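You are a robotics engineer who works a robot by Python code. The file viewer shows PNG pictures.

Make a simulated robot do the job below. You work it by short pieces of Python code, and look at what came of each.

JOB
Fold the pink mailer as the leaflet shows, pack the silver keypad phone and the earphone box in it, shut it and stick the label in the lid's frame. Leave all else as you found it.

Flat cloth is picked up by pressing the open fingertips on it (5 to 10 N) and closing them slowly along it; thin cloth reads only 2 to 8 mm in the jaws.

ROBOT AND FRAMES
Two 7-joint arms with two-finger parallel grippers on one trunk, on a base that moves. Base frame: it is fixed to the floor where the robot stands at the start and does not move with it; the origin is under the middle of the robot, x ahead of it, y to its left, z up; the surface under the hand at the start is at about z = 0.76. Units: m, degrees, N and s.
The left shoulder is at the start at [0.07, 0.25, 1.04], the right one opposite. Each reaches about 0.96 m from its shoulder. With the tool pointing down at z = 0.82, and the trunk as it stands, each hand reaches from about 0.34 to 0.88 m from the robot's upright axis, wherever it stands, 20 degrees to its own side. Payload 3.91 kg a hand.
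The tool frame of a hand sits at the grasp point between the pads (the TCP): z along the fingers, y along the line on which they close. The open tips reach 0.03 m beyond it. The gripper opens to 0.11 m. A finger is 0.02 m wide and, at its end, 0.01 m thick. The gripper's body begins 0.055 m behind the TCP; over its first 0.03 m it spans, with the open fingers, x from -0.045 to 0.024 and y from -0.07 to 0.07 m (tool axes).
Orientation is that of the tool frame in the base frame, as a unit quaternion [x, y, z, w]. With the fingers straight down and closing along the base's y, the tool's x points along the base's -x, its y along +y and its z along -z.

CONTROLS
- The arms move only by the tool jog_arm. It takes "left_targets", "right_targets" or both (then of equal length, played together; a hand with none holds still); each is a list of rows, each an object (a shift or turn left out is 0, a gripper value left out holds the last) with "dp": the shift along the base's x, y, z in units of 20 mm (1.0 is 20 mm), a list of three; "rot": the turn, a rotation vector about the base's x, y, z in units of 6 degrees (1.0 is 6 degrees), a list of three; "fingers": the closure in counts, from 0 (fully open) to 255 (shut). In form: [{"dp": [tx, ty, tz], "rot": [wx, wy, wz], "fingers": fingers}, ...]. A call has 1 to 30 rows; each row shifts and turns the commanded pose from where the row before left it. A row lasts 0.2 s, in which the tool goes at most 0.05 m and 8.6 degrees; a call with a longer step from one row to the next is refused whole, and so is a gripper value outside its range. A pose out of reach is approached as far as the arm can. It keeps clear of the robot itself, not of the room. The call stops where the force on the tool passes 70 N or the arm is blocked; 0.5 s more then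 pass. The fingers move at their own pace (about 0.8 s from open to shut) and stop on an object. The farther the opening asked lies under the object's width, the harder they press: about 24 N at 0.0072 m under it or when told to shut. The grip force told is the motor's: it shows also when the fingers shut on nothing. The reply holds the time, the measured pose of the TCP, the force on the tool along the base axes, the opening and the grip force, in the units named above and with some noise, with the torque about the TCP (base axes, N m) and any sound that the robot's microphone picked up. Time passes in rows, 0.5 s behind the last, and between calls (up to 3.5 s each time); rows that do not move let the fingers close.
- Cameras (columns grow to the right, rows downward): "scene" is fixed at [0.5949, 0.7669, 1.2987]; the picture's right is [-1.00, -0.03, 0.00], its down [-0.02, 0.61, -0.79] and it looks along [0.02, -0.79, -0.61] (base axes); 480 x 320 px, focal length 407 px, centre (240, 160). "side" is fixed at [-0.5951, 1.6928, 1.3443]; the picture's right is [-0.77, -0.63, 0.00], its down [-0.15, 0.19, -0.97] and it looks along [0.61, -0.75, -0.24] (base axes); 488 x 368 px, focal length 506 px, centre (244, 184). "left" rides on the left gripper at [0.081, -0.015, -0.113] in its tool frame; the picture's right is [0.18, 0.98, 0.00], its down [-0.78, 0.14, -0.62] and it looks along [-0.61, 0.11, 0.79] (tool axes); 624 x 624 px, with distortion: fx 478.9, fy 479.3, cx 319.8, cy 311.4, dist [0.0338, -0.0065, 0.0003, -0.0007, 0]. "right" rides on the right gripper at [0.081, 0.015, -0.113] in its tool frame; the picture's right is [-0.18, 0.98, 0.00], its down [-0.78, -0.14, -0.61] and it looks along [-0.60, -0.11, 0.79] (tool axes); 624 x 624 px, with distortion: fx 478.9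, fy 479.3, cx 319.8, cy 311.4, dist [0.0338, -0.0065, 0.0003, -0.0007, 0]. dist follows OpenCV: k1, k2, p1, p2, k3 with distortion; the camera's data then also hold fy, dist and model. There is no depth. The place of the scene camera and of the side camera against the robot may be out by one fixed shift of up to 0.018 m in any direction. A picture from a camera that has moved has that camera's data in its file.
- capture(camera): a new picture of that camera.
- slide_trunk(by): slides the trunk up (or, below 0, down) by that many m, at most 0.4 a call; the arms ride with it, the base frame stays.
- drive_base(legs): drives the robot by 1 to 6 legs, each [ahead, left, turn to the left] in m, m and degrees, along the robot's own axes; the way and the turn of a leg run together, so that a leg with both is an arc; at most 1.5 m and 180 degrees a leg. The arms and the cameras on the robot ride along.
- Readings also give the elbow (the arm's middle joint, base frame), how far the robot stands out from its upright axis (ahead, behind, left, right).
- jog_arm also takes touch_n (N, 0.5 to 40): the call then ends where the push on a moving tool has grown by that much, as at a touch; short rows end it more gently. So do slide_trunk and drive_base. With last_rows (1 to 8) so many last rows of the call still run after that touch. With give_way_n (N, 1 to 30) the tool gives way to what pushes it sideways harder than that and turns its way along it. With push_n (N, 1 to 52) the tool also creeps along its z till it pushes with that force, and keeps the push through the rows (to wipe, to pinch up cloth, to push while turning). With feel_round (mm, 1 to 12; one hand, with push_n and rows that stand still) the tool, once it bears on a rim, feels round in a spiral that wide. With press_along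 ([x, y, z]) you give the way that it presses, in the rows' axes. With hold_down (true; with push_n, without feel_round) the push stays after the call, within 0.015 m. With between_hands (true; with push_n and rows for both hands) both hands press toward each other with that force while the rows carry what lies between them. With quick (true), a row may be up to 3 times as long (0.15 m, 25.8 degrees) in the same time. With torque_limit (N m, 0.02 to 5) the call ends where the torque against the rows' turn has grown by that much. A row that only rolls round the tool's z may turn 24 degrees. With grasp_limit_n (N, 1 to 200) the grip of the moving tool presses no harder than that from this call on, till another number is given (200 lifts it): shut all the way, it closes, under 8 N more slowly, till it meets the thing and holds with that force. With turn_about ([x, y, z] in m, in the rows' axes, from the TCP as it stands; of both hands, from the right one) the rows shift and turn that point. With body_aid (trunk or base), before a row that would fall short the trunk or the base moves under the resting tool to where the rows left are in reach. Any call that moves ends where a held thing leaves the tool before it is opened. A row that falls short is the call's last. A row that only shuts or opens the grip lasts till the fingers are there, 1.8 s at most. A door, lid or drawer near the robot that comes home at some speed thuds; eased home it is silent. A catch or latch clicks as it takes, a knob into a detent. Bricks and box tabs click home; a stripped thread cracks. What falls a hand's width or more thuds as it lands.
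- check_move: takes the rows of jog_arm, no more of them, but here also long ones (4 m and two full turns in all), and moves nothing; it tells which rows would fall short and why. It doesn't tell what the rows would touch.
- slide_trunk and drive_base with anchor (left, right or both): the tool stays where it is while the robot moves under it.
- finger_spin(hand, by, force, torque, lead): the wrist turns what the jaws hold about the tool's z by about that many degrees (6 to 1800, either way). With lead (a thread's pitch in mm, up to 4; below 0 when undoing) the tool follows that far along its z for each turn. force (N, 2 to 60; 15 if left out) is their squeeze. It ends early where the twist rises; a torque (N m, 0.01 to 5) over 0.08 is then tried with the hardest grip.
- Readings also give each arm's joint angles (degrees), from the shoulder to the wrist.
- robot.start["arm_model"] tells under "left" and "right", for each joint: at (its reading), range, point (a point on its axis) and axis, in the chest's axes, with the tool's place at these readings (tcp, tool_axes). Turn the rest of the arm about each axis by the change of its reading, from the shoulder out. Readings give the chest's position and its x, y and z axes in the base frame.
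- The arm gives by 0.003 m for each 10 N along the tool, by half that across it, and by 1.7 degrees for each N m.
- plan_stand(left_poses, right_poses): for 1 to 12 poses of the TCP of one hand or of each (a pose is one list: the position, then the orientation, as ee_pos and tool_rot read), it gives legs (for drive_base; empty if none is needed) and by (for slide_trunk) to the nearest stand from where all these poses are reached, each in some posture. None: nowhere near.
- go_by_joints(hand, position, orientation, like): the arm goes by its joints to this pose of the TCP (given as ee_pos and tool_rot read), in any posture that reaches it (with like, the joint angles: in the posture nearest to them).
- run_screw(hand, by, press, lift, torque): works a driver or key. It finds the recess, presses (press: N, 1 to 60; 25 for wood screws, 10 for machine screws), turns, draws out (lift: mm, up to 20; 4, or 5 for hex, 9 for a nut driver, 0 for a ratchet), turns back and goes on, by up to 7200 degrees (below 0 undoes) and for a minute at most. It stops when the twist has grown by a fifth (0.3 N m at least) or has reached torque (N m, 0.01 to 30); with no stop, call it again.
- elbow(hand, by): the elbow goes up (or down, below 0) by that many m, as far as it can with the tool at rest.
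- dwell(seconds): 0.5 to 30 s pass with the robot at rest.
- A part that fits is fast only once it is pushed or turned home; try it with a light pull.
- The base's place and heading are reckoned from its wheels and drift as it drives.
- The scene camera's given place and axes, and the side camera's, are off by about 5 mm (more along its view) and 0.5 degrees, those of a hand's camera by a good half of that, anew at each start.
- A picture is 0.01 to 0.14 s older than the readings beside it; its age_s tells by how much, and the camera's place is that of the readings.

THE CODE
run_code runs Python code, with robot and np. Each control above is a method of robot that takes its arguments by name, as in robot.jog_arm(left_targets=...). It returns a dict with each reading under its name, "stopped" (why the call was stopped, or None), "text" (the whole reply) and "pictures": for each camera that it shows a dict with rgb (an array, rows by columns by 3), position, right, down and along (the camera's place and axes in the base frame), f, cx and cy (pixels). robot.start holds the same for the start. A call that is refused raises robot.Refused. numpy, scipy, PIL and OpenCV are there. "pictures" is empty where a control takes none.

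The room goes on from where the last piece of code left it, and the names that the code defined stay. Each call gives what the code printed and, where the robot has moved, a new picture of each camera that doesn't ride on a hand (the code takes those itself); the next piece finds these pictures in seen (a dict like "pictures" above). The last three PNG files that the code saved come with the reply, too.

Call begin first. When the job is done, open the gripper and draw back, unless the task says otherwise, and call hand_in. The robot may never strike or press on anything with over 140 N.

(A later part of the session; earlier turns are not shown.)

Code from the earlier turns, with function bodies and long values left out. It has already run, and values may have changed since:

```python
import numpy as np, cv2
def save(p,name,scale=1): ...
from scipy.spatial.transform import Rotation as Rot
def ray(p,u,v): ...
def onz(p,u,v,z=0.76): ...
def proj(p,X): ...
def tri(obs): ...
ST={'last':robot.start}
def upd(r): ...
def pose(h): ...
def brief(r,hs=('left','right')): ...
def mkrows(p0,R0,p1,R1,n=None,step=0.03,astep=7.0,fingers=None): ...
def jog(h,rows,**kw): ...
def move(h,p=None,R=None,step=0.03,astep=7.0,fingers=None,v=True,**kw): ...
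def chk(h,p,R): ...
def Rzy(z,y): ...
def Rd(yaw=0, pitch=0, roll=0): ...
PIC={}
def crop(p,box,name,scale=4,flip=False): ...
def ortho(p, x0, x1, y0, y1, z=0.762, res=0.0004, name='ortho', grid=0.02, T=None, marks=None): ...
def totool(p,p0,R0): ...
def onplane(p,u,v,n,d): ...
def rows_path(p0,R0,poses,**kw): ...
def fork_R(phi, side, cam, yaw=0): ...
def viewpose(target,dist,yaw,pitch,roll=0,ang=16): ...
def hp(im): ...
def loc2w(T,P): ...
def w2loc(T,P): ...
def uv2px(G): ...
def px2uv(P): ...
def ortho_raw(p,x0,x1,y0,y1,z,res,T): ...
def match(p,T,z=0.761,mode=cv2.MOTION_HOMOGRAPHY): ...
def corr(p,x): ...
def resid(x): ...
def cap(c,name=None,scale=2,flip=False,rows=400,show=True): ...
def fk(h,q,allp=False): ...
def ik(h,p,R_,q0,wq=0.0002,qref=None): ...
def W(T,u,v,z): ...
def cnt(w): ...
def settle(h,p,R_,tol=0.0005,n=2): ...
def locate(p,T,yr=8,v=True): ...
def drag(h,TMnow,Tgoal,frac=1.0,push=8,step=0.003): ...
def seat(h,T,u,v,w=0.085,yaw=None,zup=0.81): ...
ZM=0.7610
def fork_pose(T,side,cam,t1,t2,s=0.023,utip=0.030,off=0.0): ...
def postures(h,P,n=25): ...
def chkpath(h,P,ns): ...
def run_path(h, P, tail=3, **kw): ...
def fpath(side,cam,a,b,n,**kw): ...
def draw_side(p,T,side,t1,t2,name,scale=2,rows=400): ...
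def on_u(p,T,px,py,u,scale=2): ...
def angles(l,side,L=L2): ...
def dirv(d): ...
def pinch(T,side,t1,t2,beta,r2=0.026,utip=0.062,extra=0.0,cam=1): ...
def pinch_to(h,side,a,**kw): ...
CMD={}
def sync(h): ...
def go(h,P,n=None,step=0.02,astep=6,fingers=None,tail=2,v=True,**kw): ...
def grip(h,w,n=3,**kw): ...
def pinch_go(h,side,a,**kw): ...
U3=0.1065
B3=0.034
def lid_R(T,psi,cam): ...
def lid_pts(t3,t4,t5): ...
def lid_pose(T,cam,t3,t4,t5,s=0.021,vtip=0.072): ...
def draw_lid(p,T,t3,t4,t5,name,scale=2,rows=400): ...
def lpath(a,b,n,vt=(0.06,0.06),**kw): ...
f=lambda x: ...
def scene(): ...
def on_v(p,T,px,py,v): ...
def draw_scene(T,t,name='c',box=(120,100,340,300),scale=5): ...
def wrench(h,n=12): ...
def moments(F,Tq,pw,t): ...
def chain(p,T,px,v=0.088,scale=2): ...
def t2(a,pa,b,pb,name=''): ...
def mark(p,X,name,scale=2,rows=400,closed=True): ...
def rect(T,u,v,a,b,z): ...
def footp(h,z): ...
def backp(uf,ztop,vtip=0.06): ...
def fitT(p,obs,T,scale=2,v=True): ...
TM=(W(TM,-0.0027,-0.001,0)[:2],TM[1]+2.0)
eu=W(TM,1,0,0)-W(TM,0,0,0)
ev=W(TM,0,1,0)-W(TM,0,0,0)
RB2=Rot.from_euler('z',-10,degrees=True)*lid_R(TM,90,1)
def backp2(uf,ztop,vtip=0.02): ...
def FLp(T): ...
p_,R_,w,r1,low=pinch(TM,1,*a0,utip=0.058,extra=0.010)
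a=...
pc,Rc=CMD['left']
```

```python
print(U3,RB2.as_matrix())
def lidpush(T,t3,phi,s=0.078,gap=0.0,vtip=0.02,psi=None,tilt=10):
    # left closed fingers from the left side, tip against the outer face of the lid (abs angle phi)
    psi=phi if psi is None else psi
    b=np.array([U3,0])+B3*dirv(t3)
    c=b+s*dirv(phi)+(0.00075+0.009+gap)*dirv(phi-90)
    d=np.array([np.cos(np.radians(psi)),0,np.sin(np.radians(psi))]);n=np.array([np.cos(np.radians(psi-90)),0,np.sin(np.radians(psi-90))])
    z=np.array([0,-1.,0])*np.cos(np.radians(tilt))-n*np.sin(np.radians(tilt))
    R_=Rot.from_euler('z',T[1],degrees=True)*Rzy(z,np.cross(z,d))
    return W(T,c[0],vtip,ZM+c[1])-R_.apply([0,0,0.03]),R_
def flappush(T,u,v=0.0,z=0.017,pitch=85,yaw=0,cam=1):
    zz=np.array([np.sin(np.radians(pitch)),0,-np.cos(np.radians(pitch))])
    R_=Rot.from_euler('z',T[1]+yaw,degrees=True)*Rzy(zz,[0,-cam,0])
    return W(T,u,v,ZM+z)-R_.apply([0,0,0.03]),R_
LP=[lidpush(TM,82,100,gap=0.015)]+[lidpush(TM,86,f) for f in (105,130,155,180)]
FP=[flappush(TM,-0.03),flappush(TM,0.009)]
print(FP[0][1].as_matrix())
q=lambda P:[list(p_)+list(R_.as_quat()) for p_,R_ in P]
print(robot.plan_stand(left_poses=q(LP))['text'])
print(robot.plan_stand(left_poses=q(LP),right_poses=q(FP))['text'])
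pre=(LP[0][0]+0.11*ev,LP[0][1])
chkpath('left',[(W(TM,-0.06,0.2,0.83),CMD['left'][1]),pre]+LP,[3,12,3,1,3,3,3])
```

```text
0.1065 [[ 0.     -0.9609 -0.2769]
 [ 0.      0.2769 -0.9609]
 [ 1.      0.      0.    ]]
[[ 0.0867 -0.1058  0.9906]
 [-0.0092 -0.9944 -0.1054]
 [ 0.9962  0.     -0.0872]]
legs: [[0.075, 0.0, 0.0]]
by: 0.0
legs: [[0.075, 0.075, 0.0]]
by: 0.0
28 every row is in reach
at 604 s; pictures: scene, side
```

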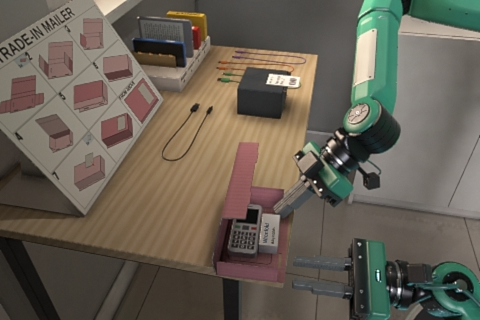

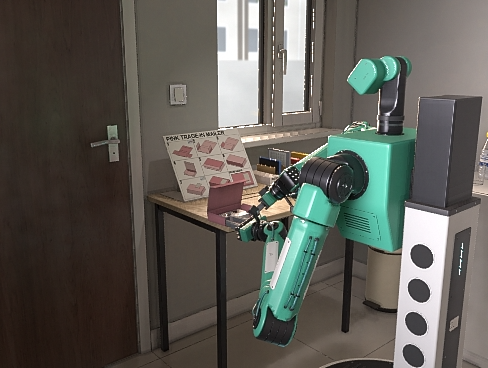

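```python
pr,Rr=pose('right')
back=(pr-Rr.apply([0,0,0.03])-0.07*eu,Rr)
for cam in (1,-1):
  for pit in (85,78):
    f0=flappush(TM,-0.06,cam=cam,pitch=pit,z=0.03);f1=flappush(TM,0.009,cam=cam,pitch=pit)
    mid=(W(TM,-0.09,-0.04,0.82),Rr*Rot.from_euler('z',90 if cam==1 else 0,degrees=True))
    print(cam,pit,end=' ');chkpath('right',[back,mid,f0,f1],[2,10,12,3])
go('left',[(W(TM,-0.06,0.2,0.83),CMD['left'][1]),pre],step=0.025,astep=7,fingers=255,tail=3)
cap('left',show=False);draw_lid(PIC['left'],TM,82,18.5,75,'left')
```

```text
1 85 27 right hand would fall short: row 16, 17, 18, 19, 20, 21, 22, 23, 24, 25, 26, 27 (row 16: joint 5 at its end (1 is at the shoulder); short by 0.004 m and 11.0 degrees; another posture of the arm reaches the last pose; with body_aid the robot looks for a place from which the rows are in reach)
1 78 27 right hand would fall short: row 16, 17, 18, 19, 20, 24, 25, 26 (row 16: joint 5 at its end (1 is at the shoulder); short by 0.002 m and 3.0 degrees; another posture of the arm reaches the last pose; with body_aid the robot looks for a place from which the rows are in reach)
-1 85 27 right hand would fall short: row 23, 24 (row 23: the arm would meet the other arm; short by 0.005 m and 4.0 degrees; another posture of the arm reaches the last pose; with body_aid the robot looks for a place from which the rows are in reach)
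-1 78 27 right hand would fall short: row 24 (row 24: the arm would meet the other arm; short by 0.003 m and 3.0 degrees; another posture of the arm reaches the last pose; with body_aid the robot looks for a place from which the rows are in reach)
t=608.6 stopped=None
 left: p=[0.6686, 0.4466, 0.8753] z=[-0.28  -0.96  -0.028] y=[-0.945  0.28  -0.169] F=[-0.1, 0.0, 0.2] T=[0.01, -0.01, 0.03] w=0.0 g=18.3
 left joints allow a turn about the tool's z of: [80.0, -290.0]
  off by [-0.2 -1.3 -1.4] [-0.1  0.1 -0.3] meanF [0.23, 0.07, 0.04]
at 609 s; pictures: scene, side, left.png
```

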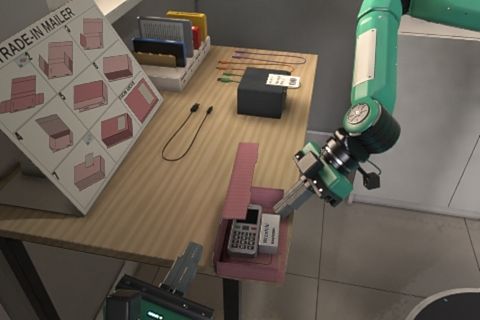

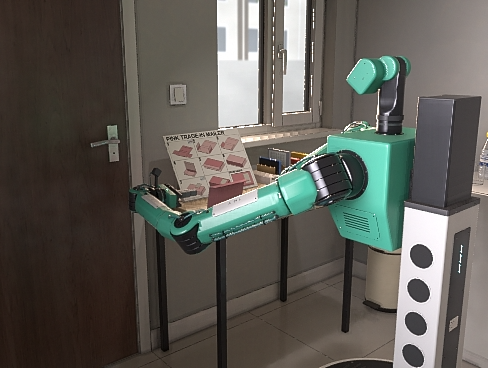

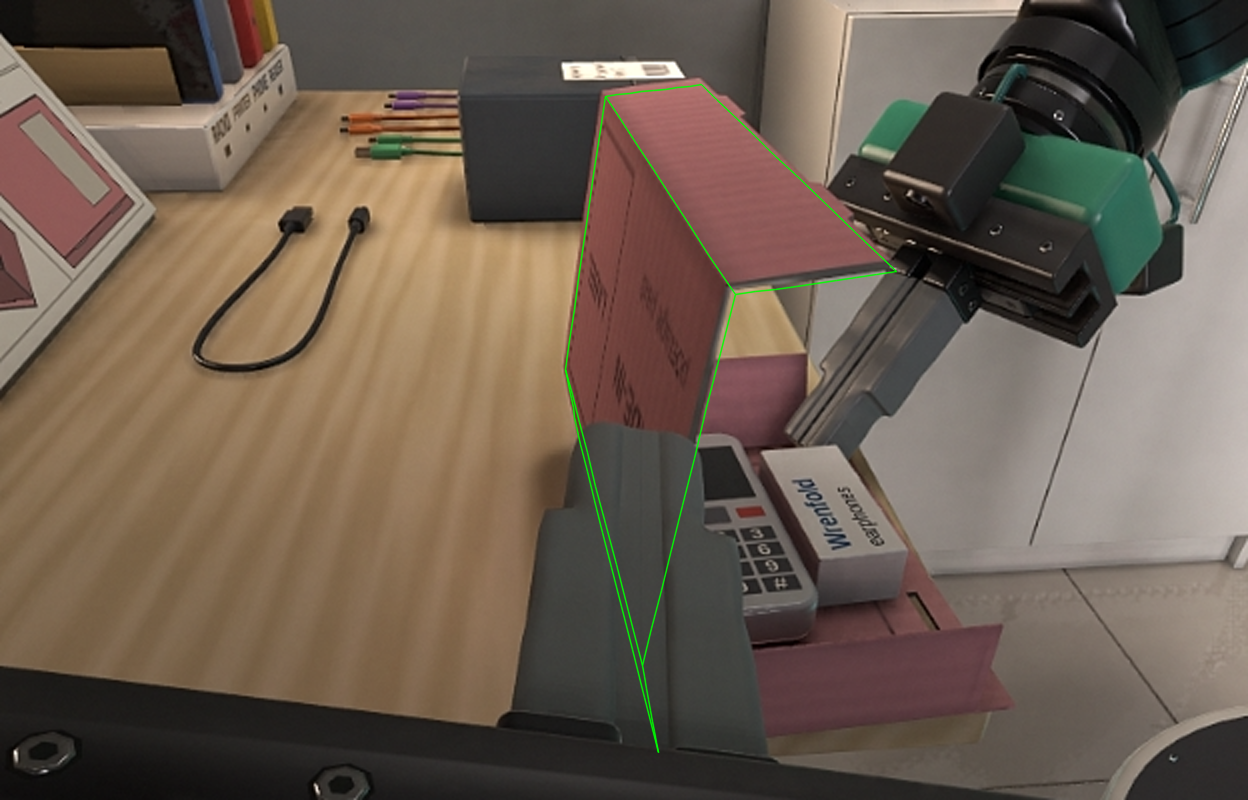

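```python
go('left',lidpush(TM,82,100.5,gap=0.012),step=0.02,tail=2)
go('left',lidpush(TM,82,100.5,gap=0.002),n=3,tail=3)
P=[lidpush(TM,min(86,82+(f-100)*0.6),f) for f in np.arange(103,135.1,2)]
go('left',P,step=0.01,tail=4)
cap('left',show=False);draw_lid(PIC['left'],TM,86,49,75,'left');p=draw_scene(TM,(86,49,75));cap('right')
print(ST['last']['right_mean force'])
```

```text
t=610.4 stopped=None
 left: p=[0.6535, 0.3394, 0.8754] z=[-0.279 -0.96  -0.028] y=[-0.944  0.279 -0.176] F=[-1.1, -0.2, -0.6] T=[0.02, 0.03, 0.03] w=0.0 g=18.6
 left joints allow a turn about the tool's z of: [80.0, -310.0]
  off by [-0.   0.5 -0.9] [-0.1  0.2 -0.3] meanF [-0.28, 0.03, -0.22]
t=611.7 stopped=None
 left: p=[0.6453, 0.3404, 0.8753] z=[-0.279 -0.96  -0.028] y=[-0.944  0.279 -0.176] F=[0.3, 0.7, 0.8] T=[0.0, 0.01, 0.03] w=0.0 g=18.9
 left joints allow a turn about the tool's z of: [80.0, -300.0]
  off by [1.5 0.5 0.8] [-0.1  0.2 -0.3] meanF [-0.31, -0.04, -0.03]
t=616.0 stopped=None
 left: p=[0.5951, 0.3445, 0.8613] z=[-0.227 -0.966 -0.125] y=[-0.676  0.249 -0.694] F=[1.5, -0.6, -0.5] T=[-0.03, -0.02, 0.01] w=0.0 g=18.8
 left joints allow a turn about the tool's z of: [60.0, -350.0]
  off by [ 0.5 -0.7  0.7] [ 0.2  0.1 -0. ] meanF [0.7, -1.16, 0.11]
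[-0.2, -0.31, 6.22]
at 616 s; pictures: scene, side, left.png, c.png, right.png
```

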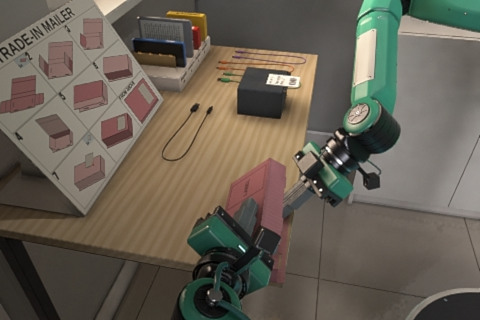

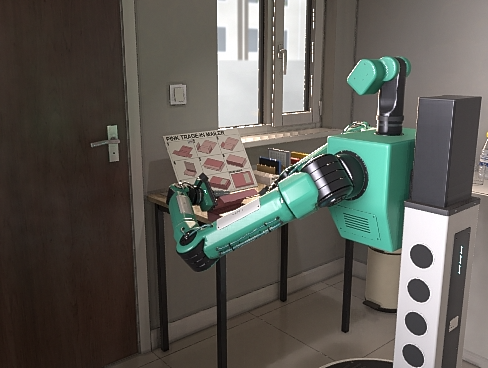

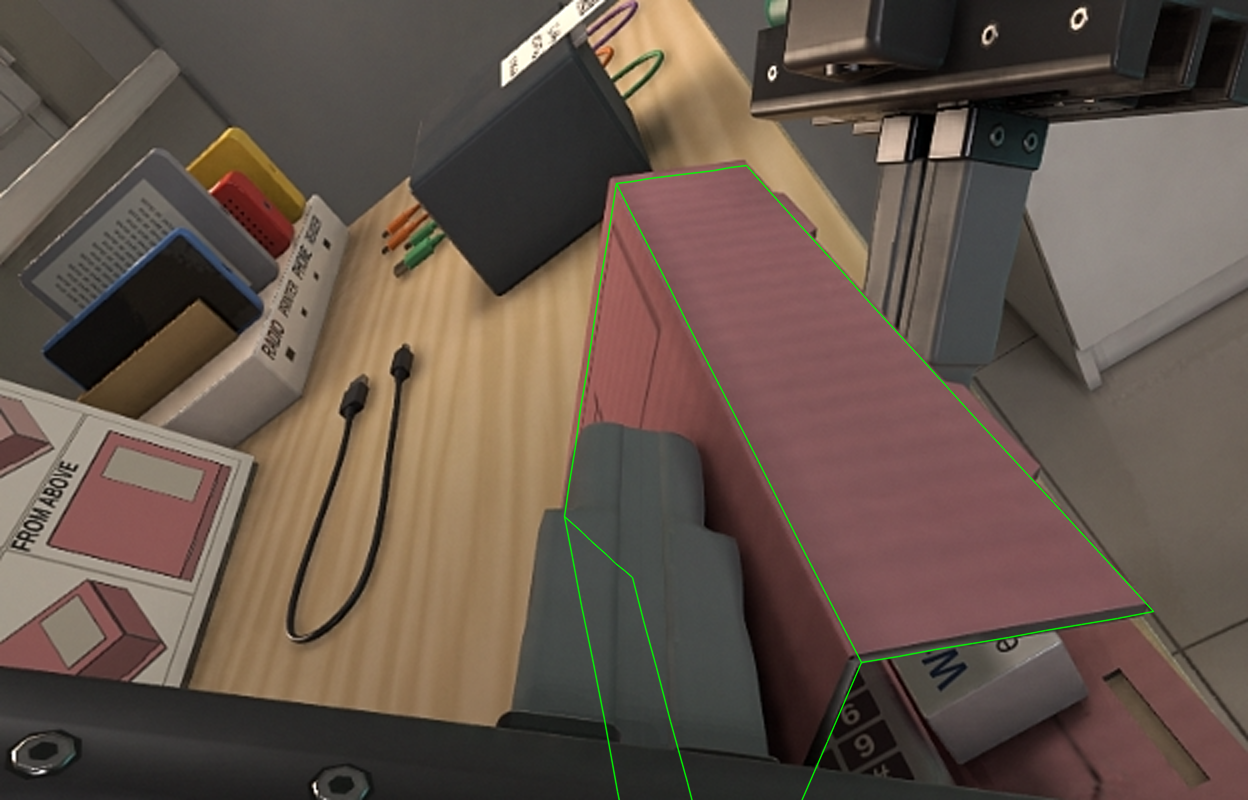

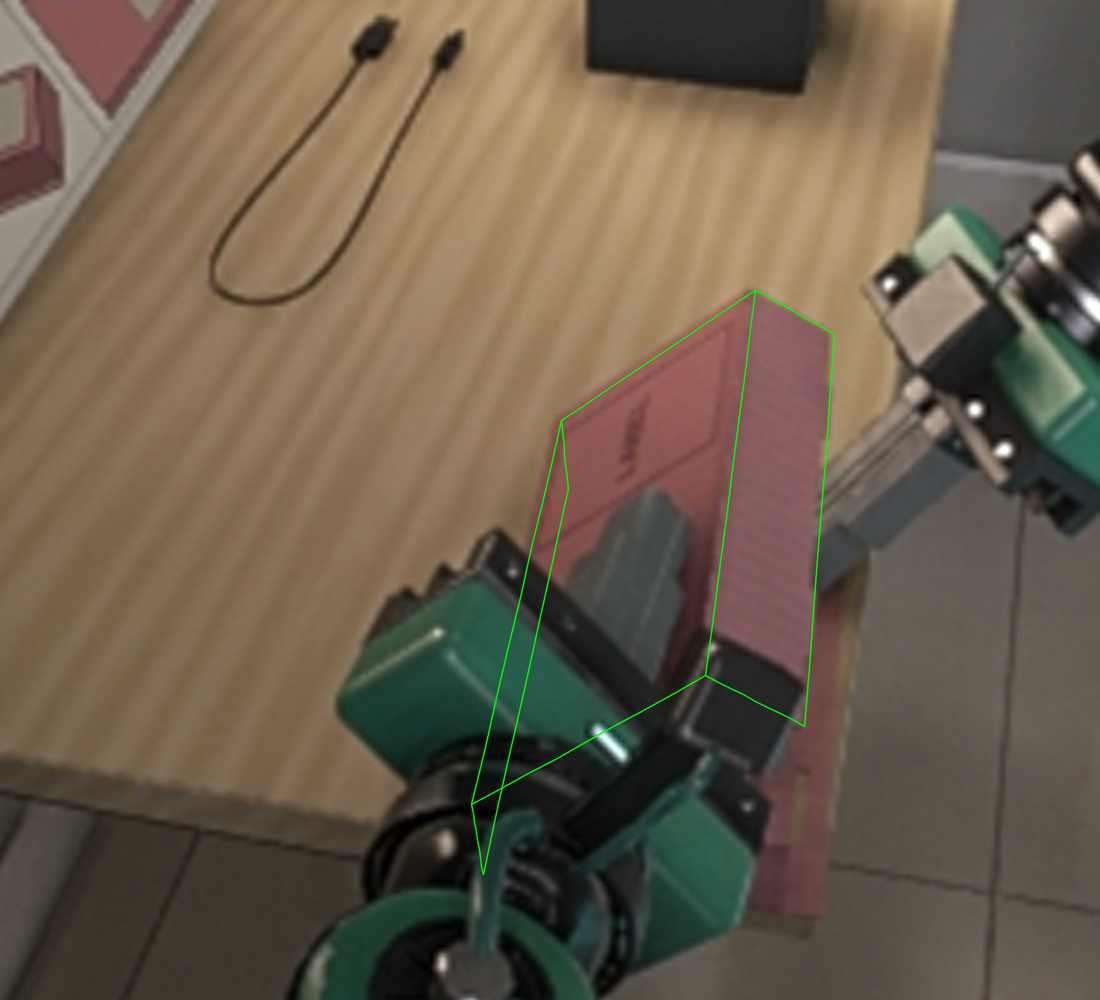

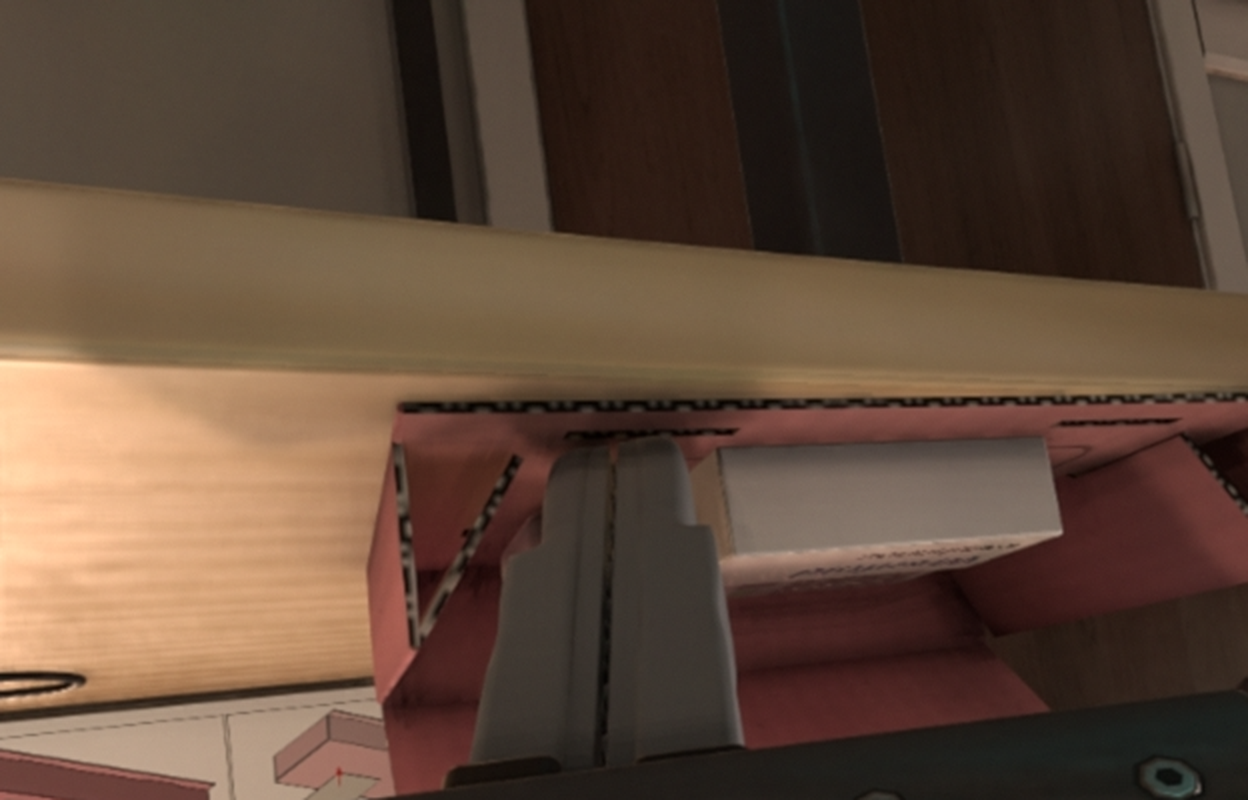

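```python
pr,Rr=pose('right');CMD['right']=(pr,Rr)
go('right',(pr+[0,0,0.008]-0.004*Rr.apply([0,0,1]),Rr),n=2)
go('right',(pr+[0,0,0.012]-0.06*Rot.from_euler('z',TM[1]+10,degrees=True).apply([1,0,0]),Rr),step=0.015)
for cam in (1,-1):
 for yaw in (0,15,25):
  for pit in (85,75):
    f0=flappush(TM,-0.04,cam=cam,pitch=pit,z=0.02,yaw=yaw);f1=flappush(TM,0.009,cam=cam,pitch=pit,yaw=yaw)
    mid=(W(TM,-0.09,-0.04,0.82),Rr*Rot.from_euler('z',90 if cam==1 else 0,degrees=True))
    print(cam,yaw,pit,end=' ');chkpath('right',[mid,f0,f1],[10,12,3])
cap('right');cap('left',show=False);draw_lid(PIC['left'],TM,86,49,75,'left')
```

```text
t=616.9 stopped=None
 right: p=[0.5156, 0.2415, 0.798] z=[ 0.666  0.23  -0.709] y=[-0.324  0.946  0.003] F=[0.5, -0.2, 0.0] T=[0.0, -0.02, 0.0] w=0.0 g=0.0
 right joints allow a turn about the tool's z of: [330.0, -120.0]
  off by [ 0.2 -1.3 -2.5] [0.  0.4 0. ] meanF [0.21, -0.25, 0.05]
t=618.4 stopped=None
 right: p=[0.4583, 0.2389, 0.801] z=[ 0.666  0.23  -0.709] y=[-0.324  0.946  0.003] F=[0.0, 0.2, 0.5] T=[0.04, 0.0, 0.0] w=0.0 g=0.1
 right joints allow a turn about the tool's z of: [320.0, -130.0]
  off by [ 0.1 -0.7 -0.7] [0.  0.4 0. ] meanF [-0.35, -0.17, 0.07]
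1 0 85 25 right hand would fall short: row 14, 15, 16, 17, 18, 19, 20, 21, 22, 23, 24, 25 (row 14: joint 5 at its end (1 is at the shoulder); short by 0.005 m and 10.0 degrees; another posture of the arm reaches the last pose; with body_aid the robot looks for a place from which the rows are in reach)
1 0 75 25 right hand would fall short: row 15 (row 15: joint 5 at its end (1 is at the shoulder); short by 0.004 m and 4.0 degrees; another posture of the arm reaches the last pose; with body_aid the robot looks for a place from which the rows are in reach)
1 15 85 25 right hand would fall short: row 14, 15, 16, 17, 18, 19, 20, 21, 22, 23, 24, 25 (row 14: joint 5 at its end (1 is at the shoulder); short by 0.003 m and 7.0 degrees; another posture of the arm reaches the last pose; with body_aid the robot looks for a place from which the rows are in reach)
1 15 75 25 right hand would fall short: row 15, 16, 17, 18, 19, 20, 21, 22, 23, 24, 25 (row 15: joint 5 at its end (1 is at the shoulder); short by 0.004 m and 7.0 degrees; another posture of the arm reaches the last pose; with body_aid the robot looks for a place from which the rows are in reach)
1 25 85 25 right hand would fall short: row 15, 16, 17, 18, 19, 20, 21, 22, 23, 24, 25 (row 15: joint 5 at its end (1 is at the shoulder); short by 0.005 m and 9.0 degrees; another posture of the arm reaches the last pose; with body_aid the robot looks for a place from which the rows are in reach)
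1 25 75 25 right hand would fall short: row 16, 17, 18, 19, 20, 21, 22, 23, 24, 25 (row 16: joint 5 at its end (1 is at the shoulder); short by 0.004 m and 9.0 degrees; another posture of the arm reaches the last pose; with body_aid the robot looks for a place from which the rows are in reach)
-1 0 85 25 every row is in reach
-1 0 75 25 every row is in reach
-1 15 85 25 right hand would fall short: row 17, 19, 21, 23, 25 (row 17: joint 3, 5 at its end (1 is at the shoulder); short by 0.005 m and 4.0 degrees; another posture of the arm reaches the last pose; with body_aid the robot looks for a place from which the rows are in reach)
-1 15 75 25 right hand would fall short: row 23, 25 (row 23: joint 3, 5 at its end (1 is at the shoulder); short by 0.016 m and 0.0 degrees; another posture of the arm reaches the last pose; with body_aid the robot looks for a place from which the rows are in reach)
-1 25 85 25 right hand would fall short: row 15, 16, 17, 18, 19, 20, 21, 22 (row 15: joint 5 at its end (1 is at the shoulder); short by 0.005 m and 3.0 degrees; another posture of the arm reaches the last pose; with body_aid the robot looks for a place from which the rows are in reach)
-1 25 75 25 right hand would fall short: row 16, 17, 18, 19, 20, 21, 22 (row 16: joint 5 at its end (1 is at the shoulder); short by 0.003 m and 3.0 degrees; another posture of the arm reaches the last pose; with body_aid the robot looks for a place from which the rows are in reach)
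at 618 s; pictures: scene, side, right.png, left.png
```

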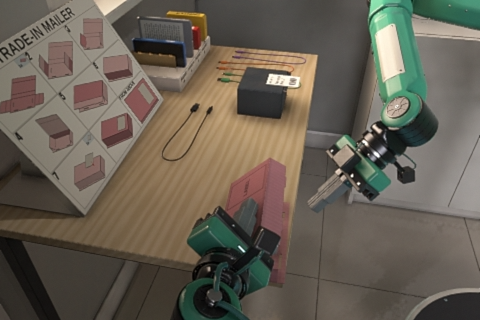

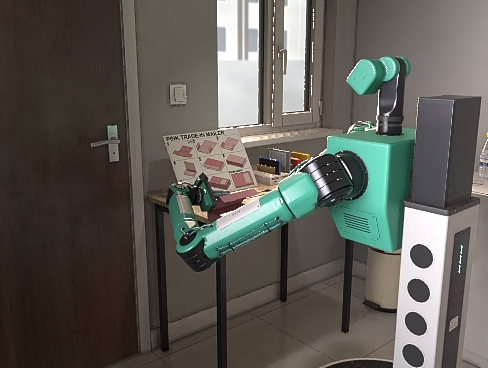

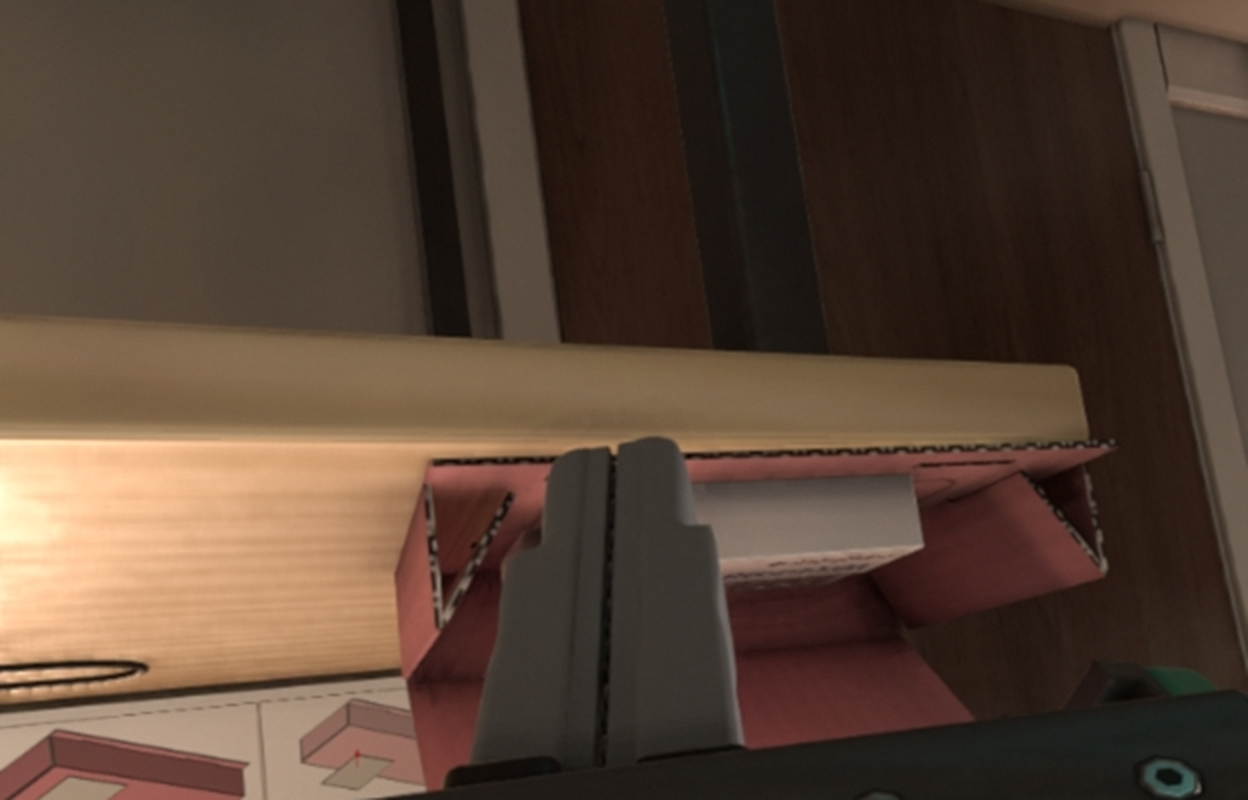

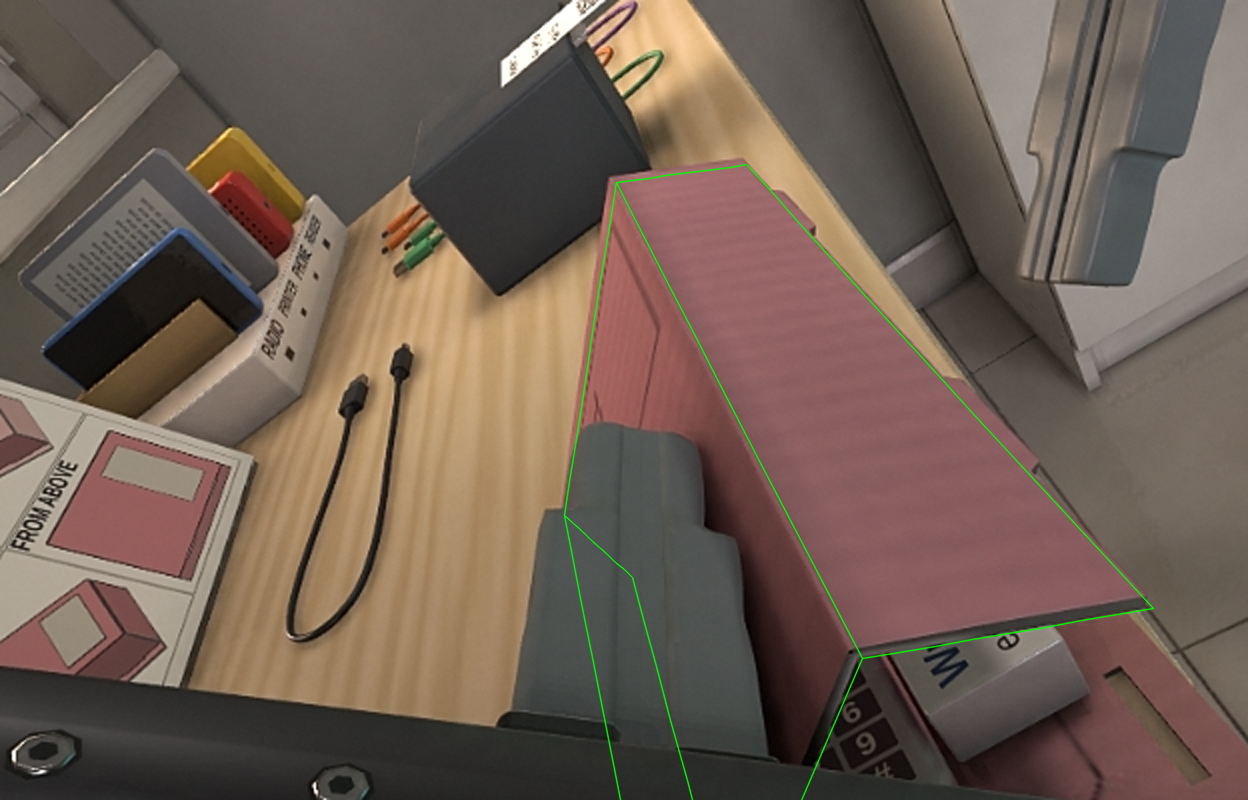

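```python
P=[lidpush(TM,86+(f-135)/40*2,f) for f in np.arange(137,174.1,2.05)]
go('left',P,step=0.01,tail=5)
cap('left',show=False);draw_lid(PIC['left'],TM,87,87,75,'left');p=draw_scene(TM,(87,87,75));cap('right')
```

```text
t=623.3 stopped=None
 left: p=[0.5634, 0.3478, 0.8196] z=[-0.123 -0.977 -0.174] y=[-0.089  0.186 -0.979] F=[-0.7, -0.6, 1.1] T=[0.01, 0.02, 0.02] w=0.0 g=18.7
 left joints allow a turn about the tool's z of: [20.0, -360.0]
  off by [ 1.1 -0.8  1.5] [0.1 0.2 0. ] meanF [0.26, 0.09, 1.0]
at 623 s; pictures: scene, side, left.png, c.png, right.png
```

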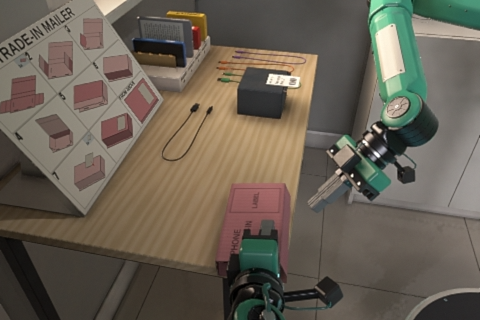

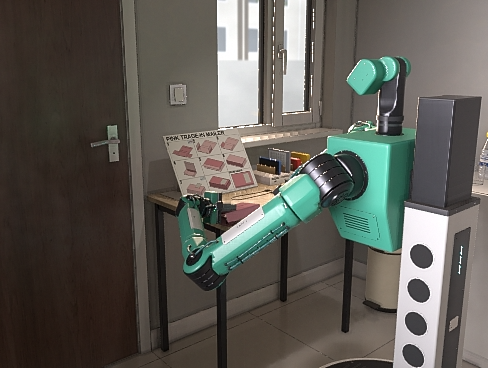

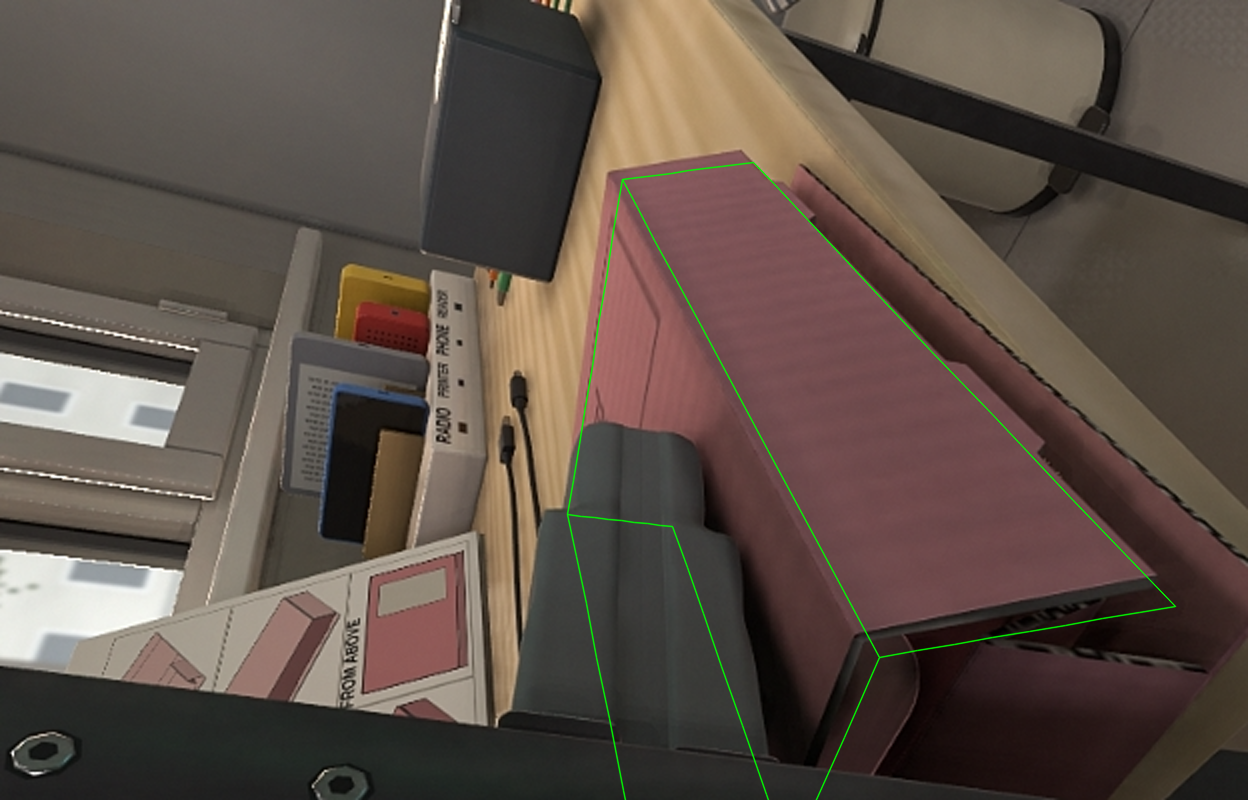

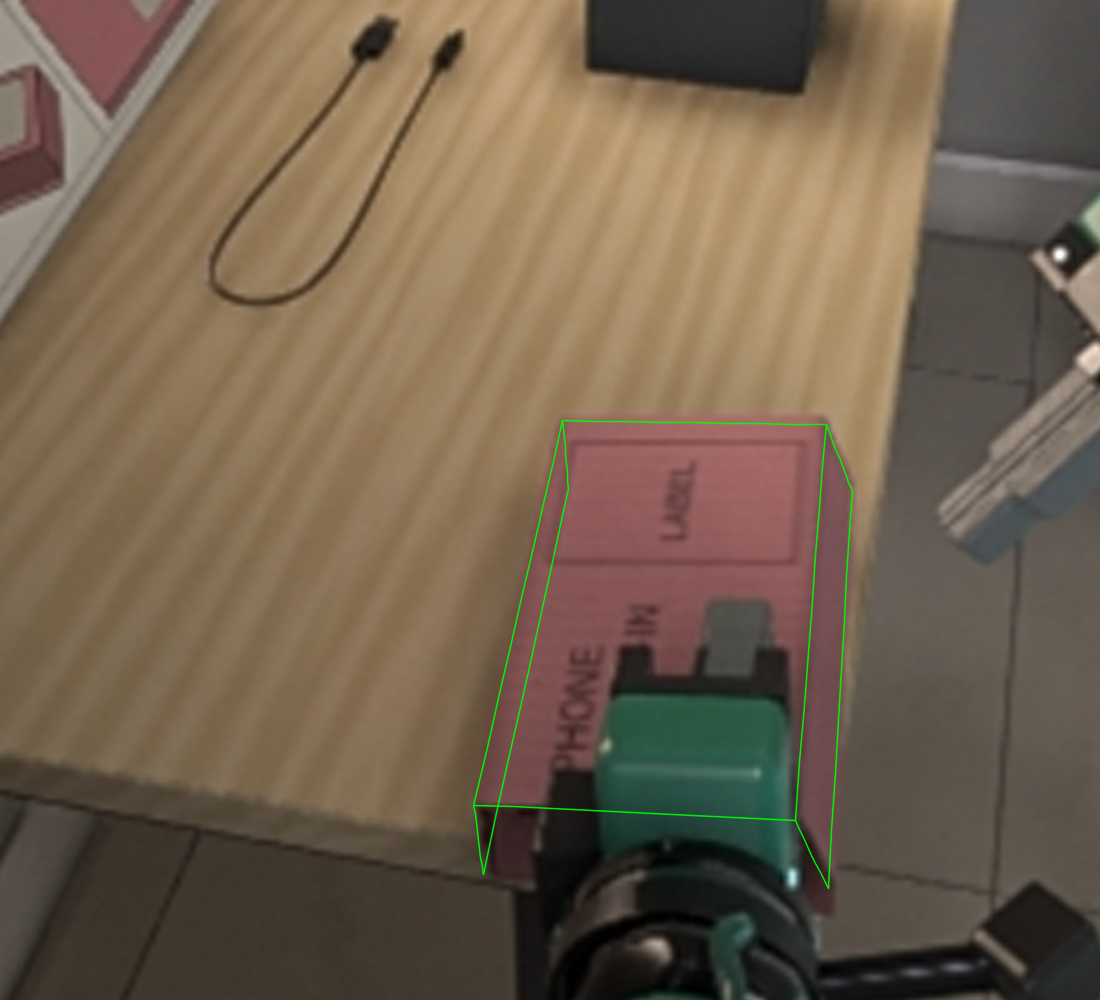

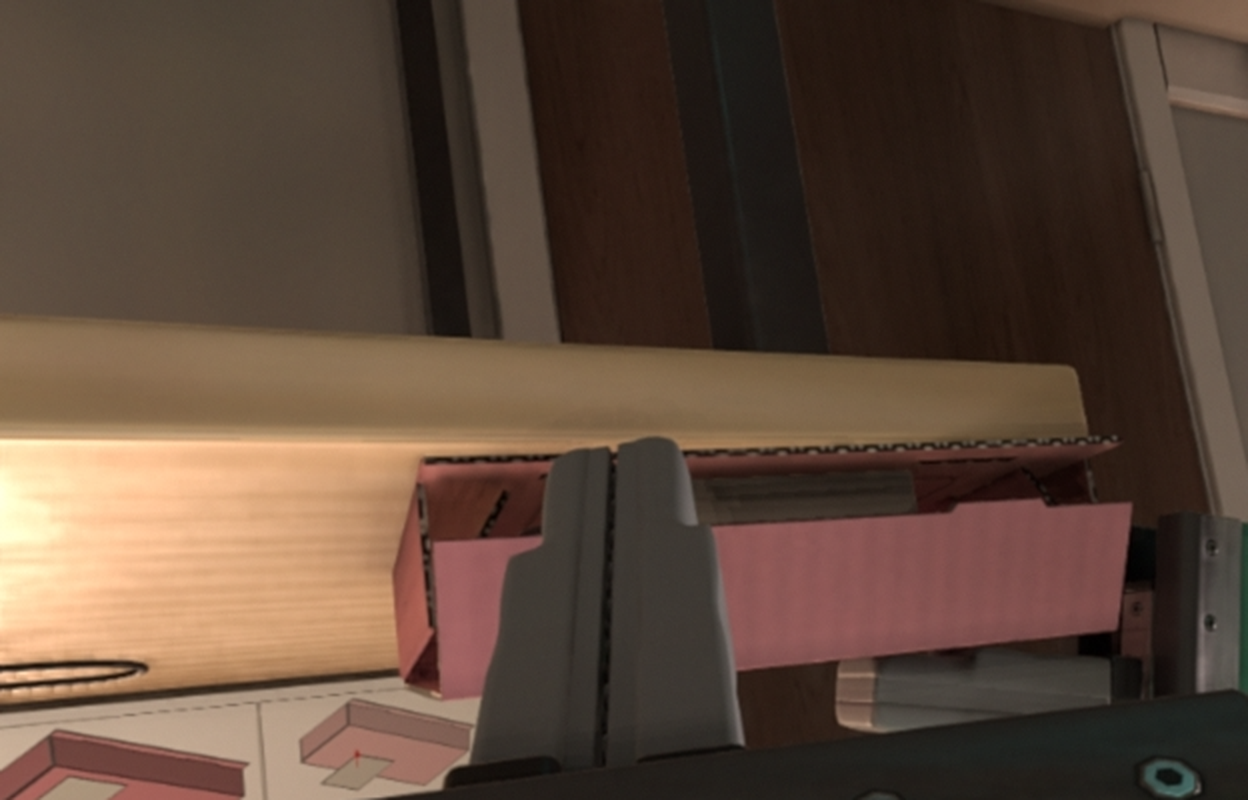

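```python
pl=PIC['left'];pr_=PIC['right']
chain(pl,TM,[(858,637),(1154,578)])
print(w2loc(TM,onz(pl,804/2-.25,166/2-.25,ZM)),w2loc(TM,onz(pl,1248/2-.25,567/2-.25,ZM)))
X=t2('left',(804,166),'right',(421,461),'FR corner');print(w2loc(TM,X))
X=t2('left',(1154,577),'right',(1131,504),'flap L corner');print(w2loc(TM,X))
X=t2('left',(741,151),'right',(434,543),'flap R corner');print(w2loc(TM,X))
X=t2('left',(610,173),'right',(441,698),'ridge R corner');print(w2loc(TM,X))
f0=flappush(TM,-0.03,cam=-1,pitch=78,z=0.02)
chkpath('right',[f0,flappush(TM,0.009,cam=-1,pitch=78)],[12,3])
```

```text
[[0.0096, 0.0477], [-0.003, 0.0184]] abs [-113.2] len [0.0319]
[[-0.0022 -0.0898  0.761 ]] [[-0.0028  0.0816  0.761 ]]
FR corner [0.5136 0.2138 0.7605] TT [ 0.0076 -0.1712  0.7605] [array([ 1., -0.]), array([-0.3,  1.2])]
[[-0.0024 -0.0897  0.7605]]
flap L corner [0.5318 0.3895 0.7773] TT [-0.0062  0.005   0.7773] [array([ 4.7, -0.6]), array([-1.2,  1.4])]
[[-0.0028  0.087   0.7773]]
flap R corner [0.5143 0.2146 0.7776] TT [ 0.0082 -0.1702  0.7776] [array([1.4, 0.1]), array([-0.4,  1.7])]
[[-0.0018 -0.0888  0.7776]]
ridge R corner [0.5271 0.2131 0.8077] TT [ 0.021  -0.1694  0.8077] [array([1.3, 0.3]), array([-0.2,  1.6])]
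[[ 0.0111 -0.0889  0.8077]]
15 every row is in reach
at 623 s; pictures: scene, side
```

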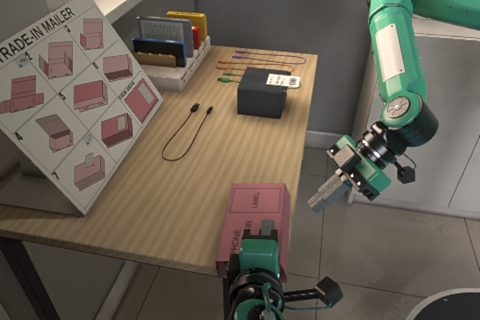

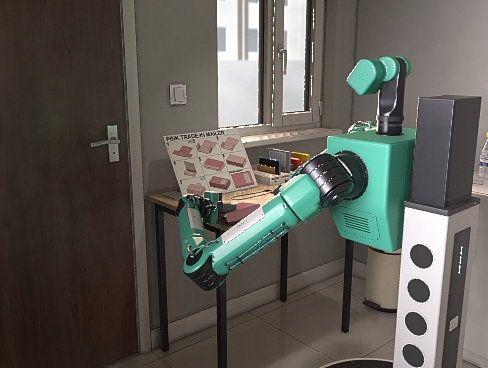

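```python
TM=(W(TM,-0.0025,0,0)[:2],TM[1])
for pit in (90,88,86):
    chkpath('right',[flappush(TM,-0.03,cam=-1,pitch=pit,z=0.02),flappush(TM,0.009,cam=-1,pitch=pit)],[14,3])
r=go('right',flappush(TM,-0.03,cam=-1,pitch=88,z=0.02),n=16,tail=3)
print(r['right_joint angles'],r['right_elbow'])
go('left',[lidpush(TM,86.5,176),lidpush(TM,87,178)],n=2,tail=4)
pl=cap('left',show=False);draw_lid(pl,TM,85,92,75,'left');cap('right')
```

```text
17 every row is in reach
17 every row is in reach
17 every row is in reach
t=627.2 stopped=None
 right: p=[0.4635, 0.3103, 0.7797] z=[ 0.993 -0.106 -0.042] y=[ 0.106  0.994 -0.004] F=[0.0, -0.8, 0.3] T=[-0.01, 0.0, 0.0] w=0.0 g=0.1
 right joints allow a turn about the tool's z of: [200.0, -150.0]
  off by [ 0.2  1.  -2.3] [-0.2  0.4 -0. ] meanF [0.17, 0.12, -0.11]
[98.9, -13.6, -139.8, 110.2, -164.1, 107.5, -33.7] [0.3531, 0.1155, 1.0809]
t=628.9 stopped=None
 left: p=[0.5621, 0.35, 0.8125] z=[-0.11  -0.979 -0.171] y=[-0.024  0.175 -0.984] F=[-0.8, -1.6, 0.2] T=[-0.07, -0.05, -0.02] w=0.0 g=18.6
 left joints allow a turn about the tool's z of: [20.0, -360.0]
  off by [ 3.2  1.  -0.1] [-0.1  0.5  0.1] meanF [-0.37, -0.95, 1.14]
at 629 s; pictures: scene, side, left.png, right.png
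```

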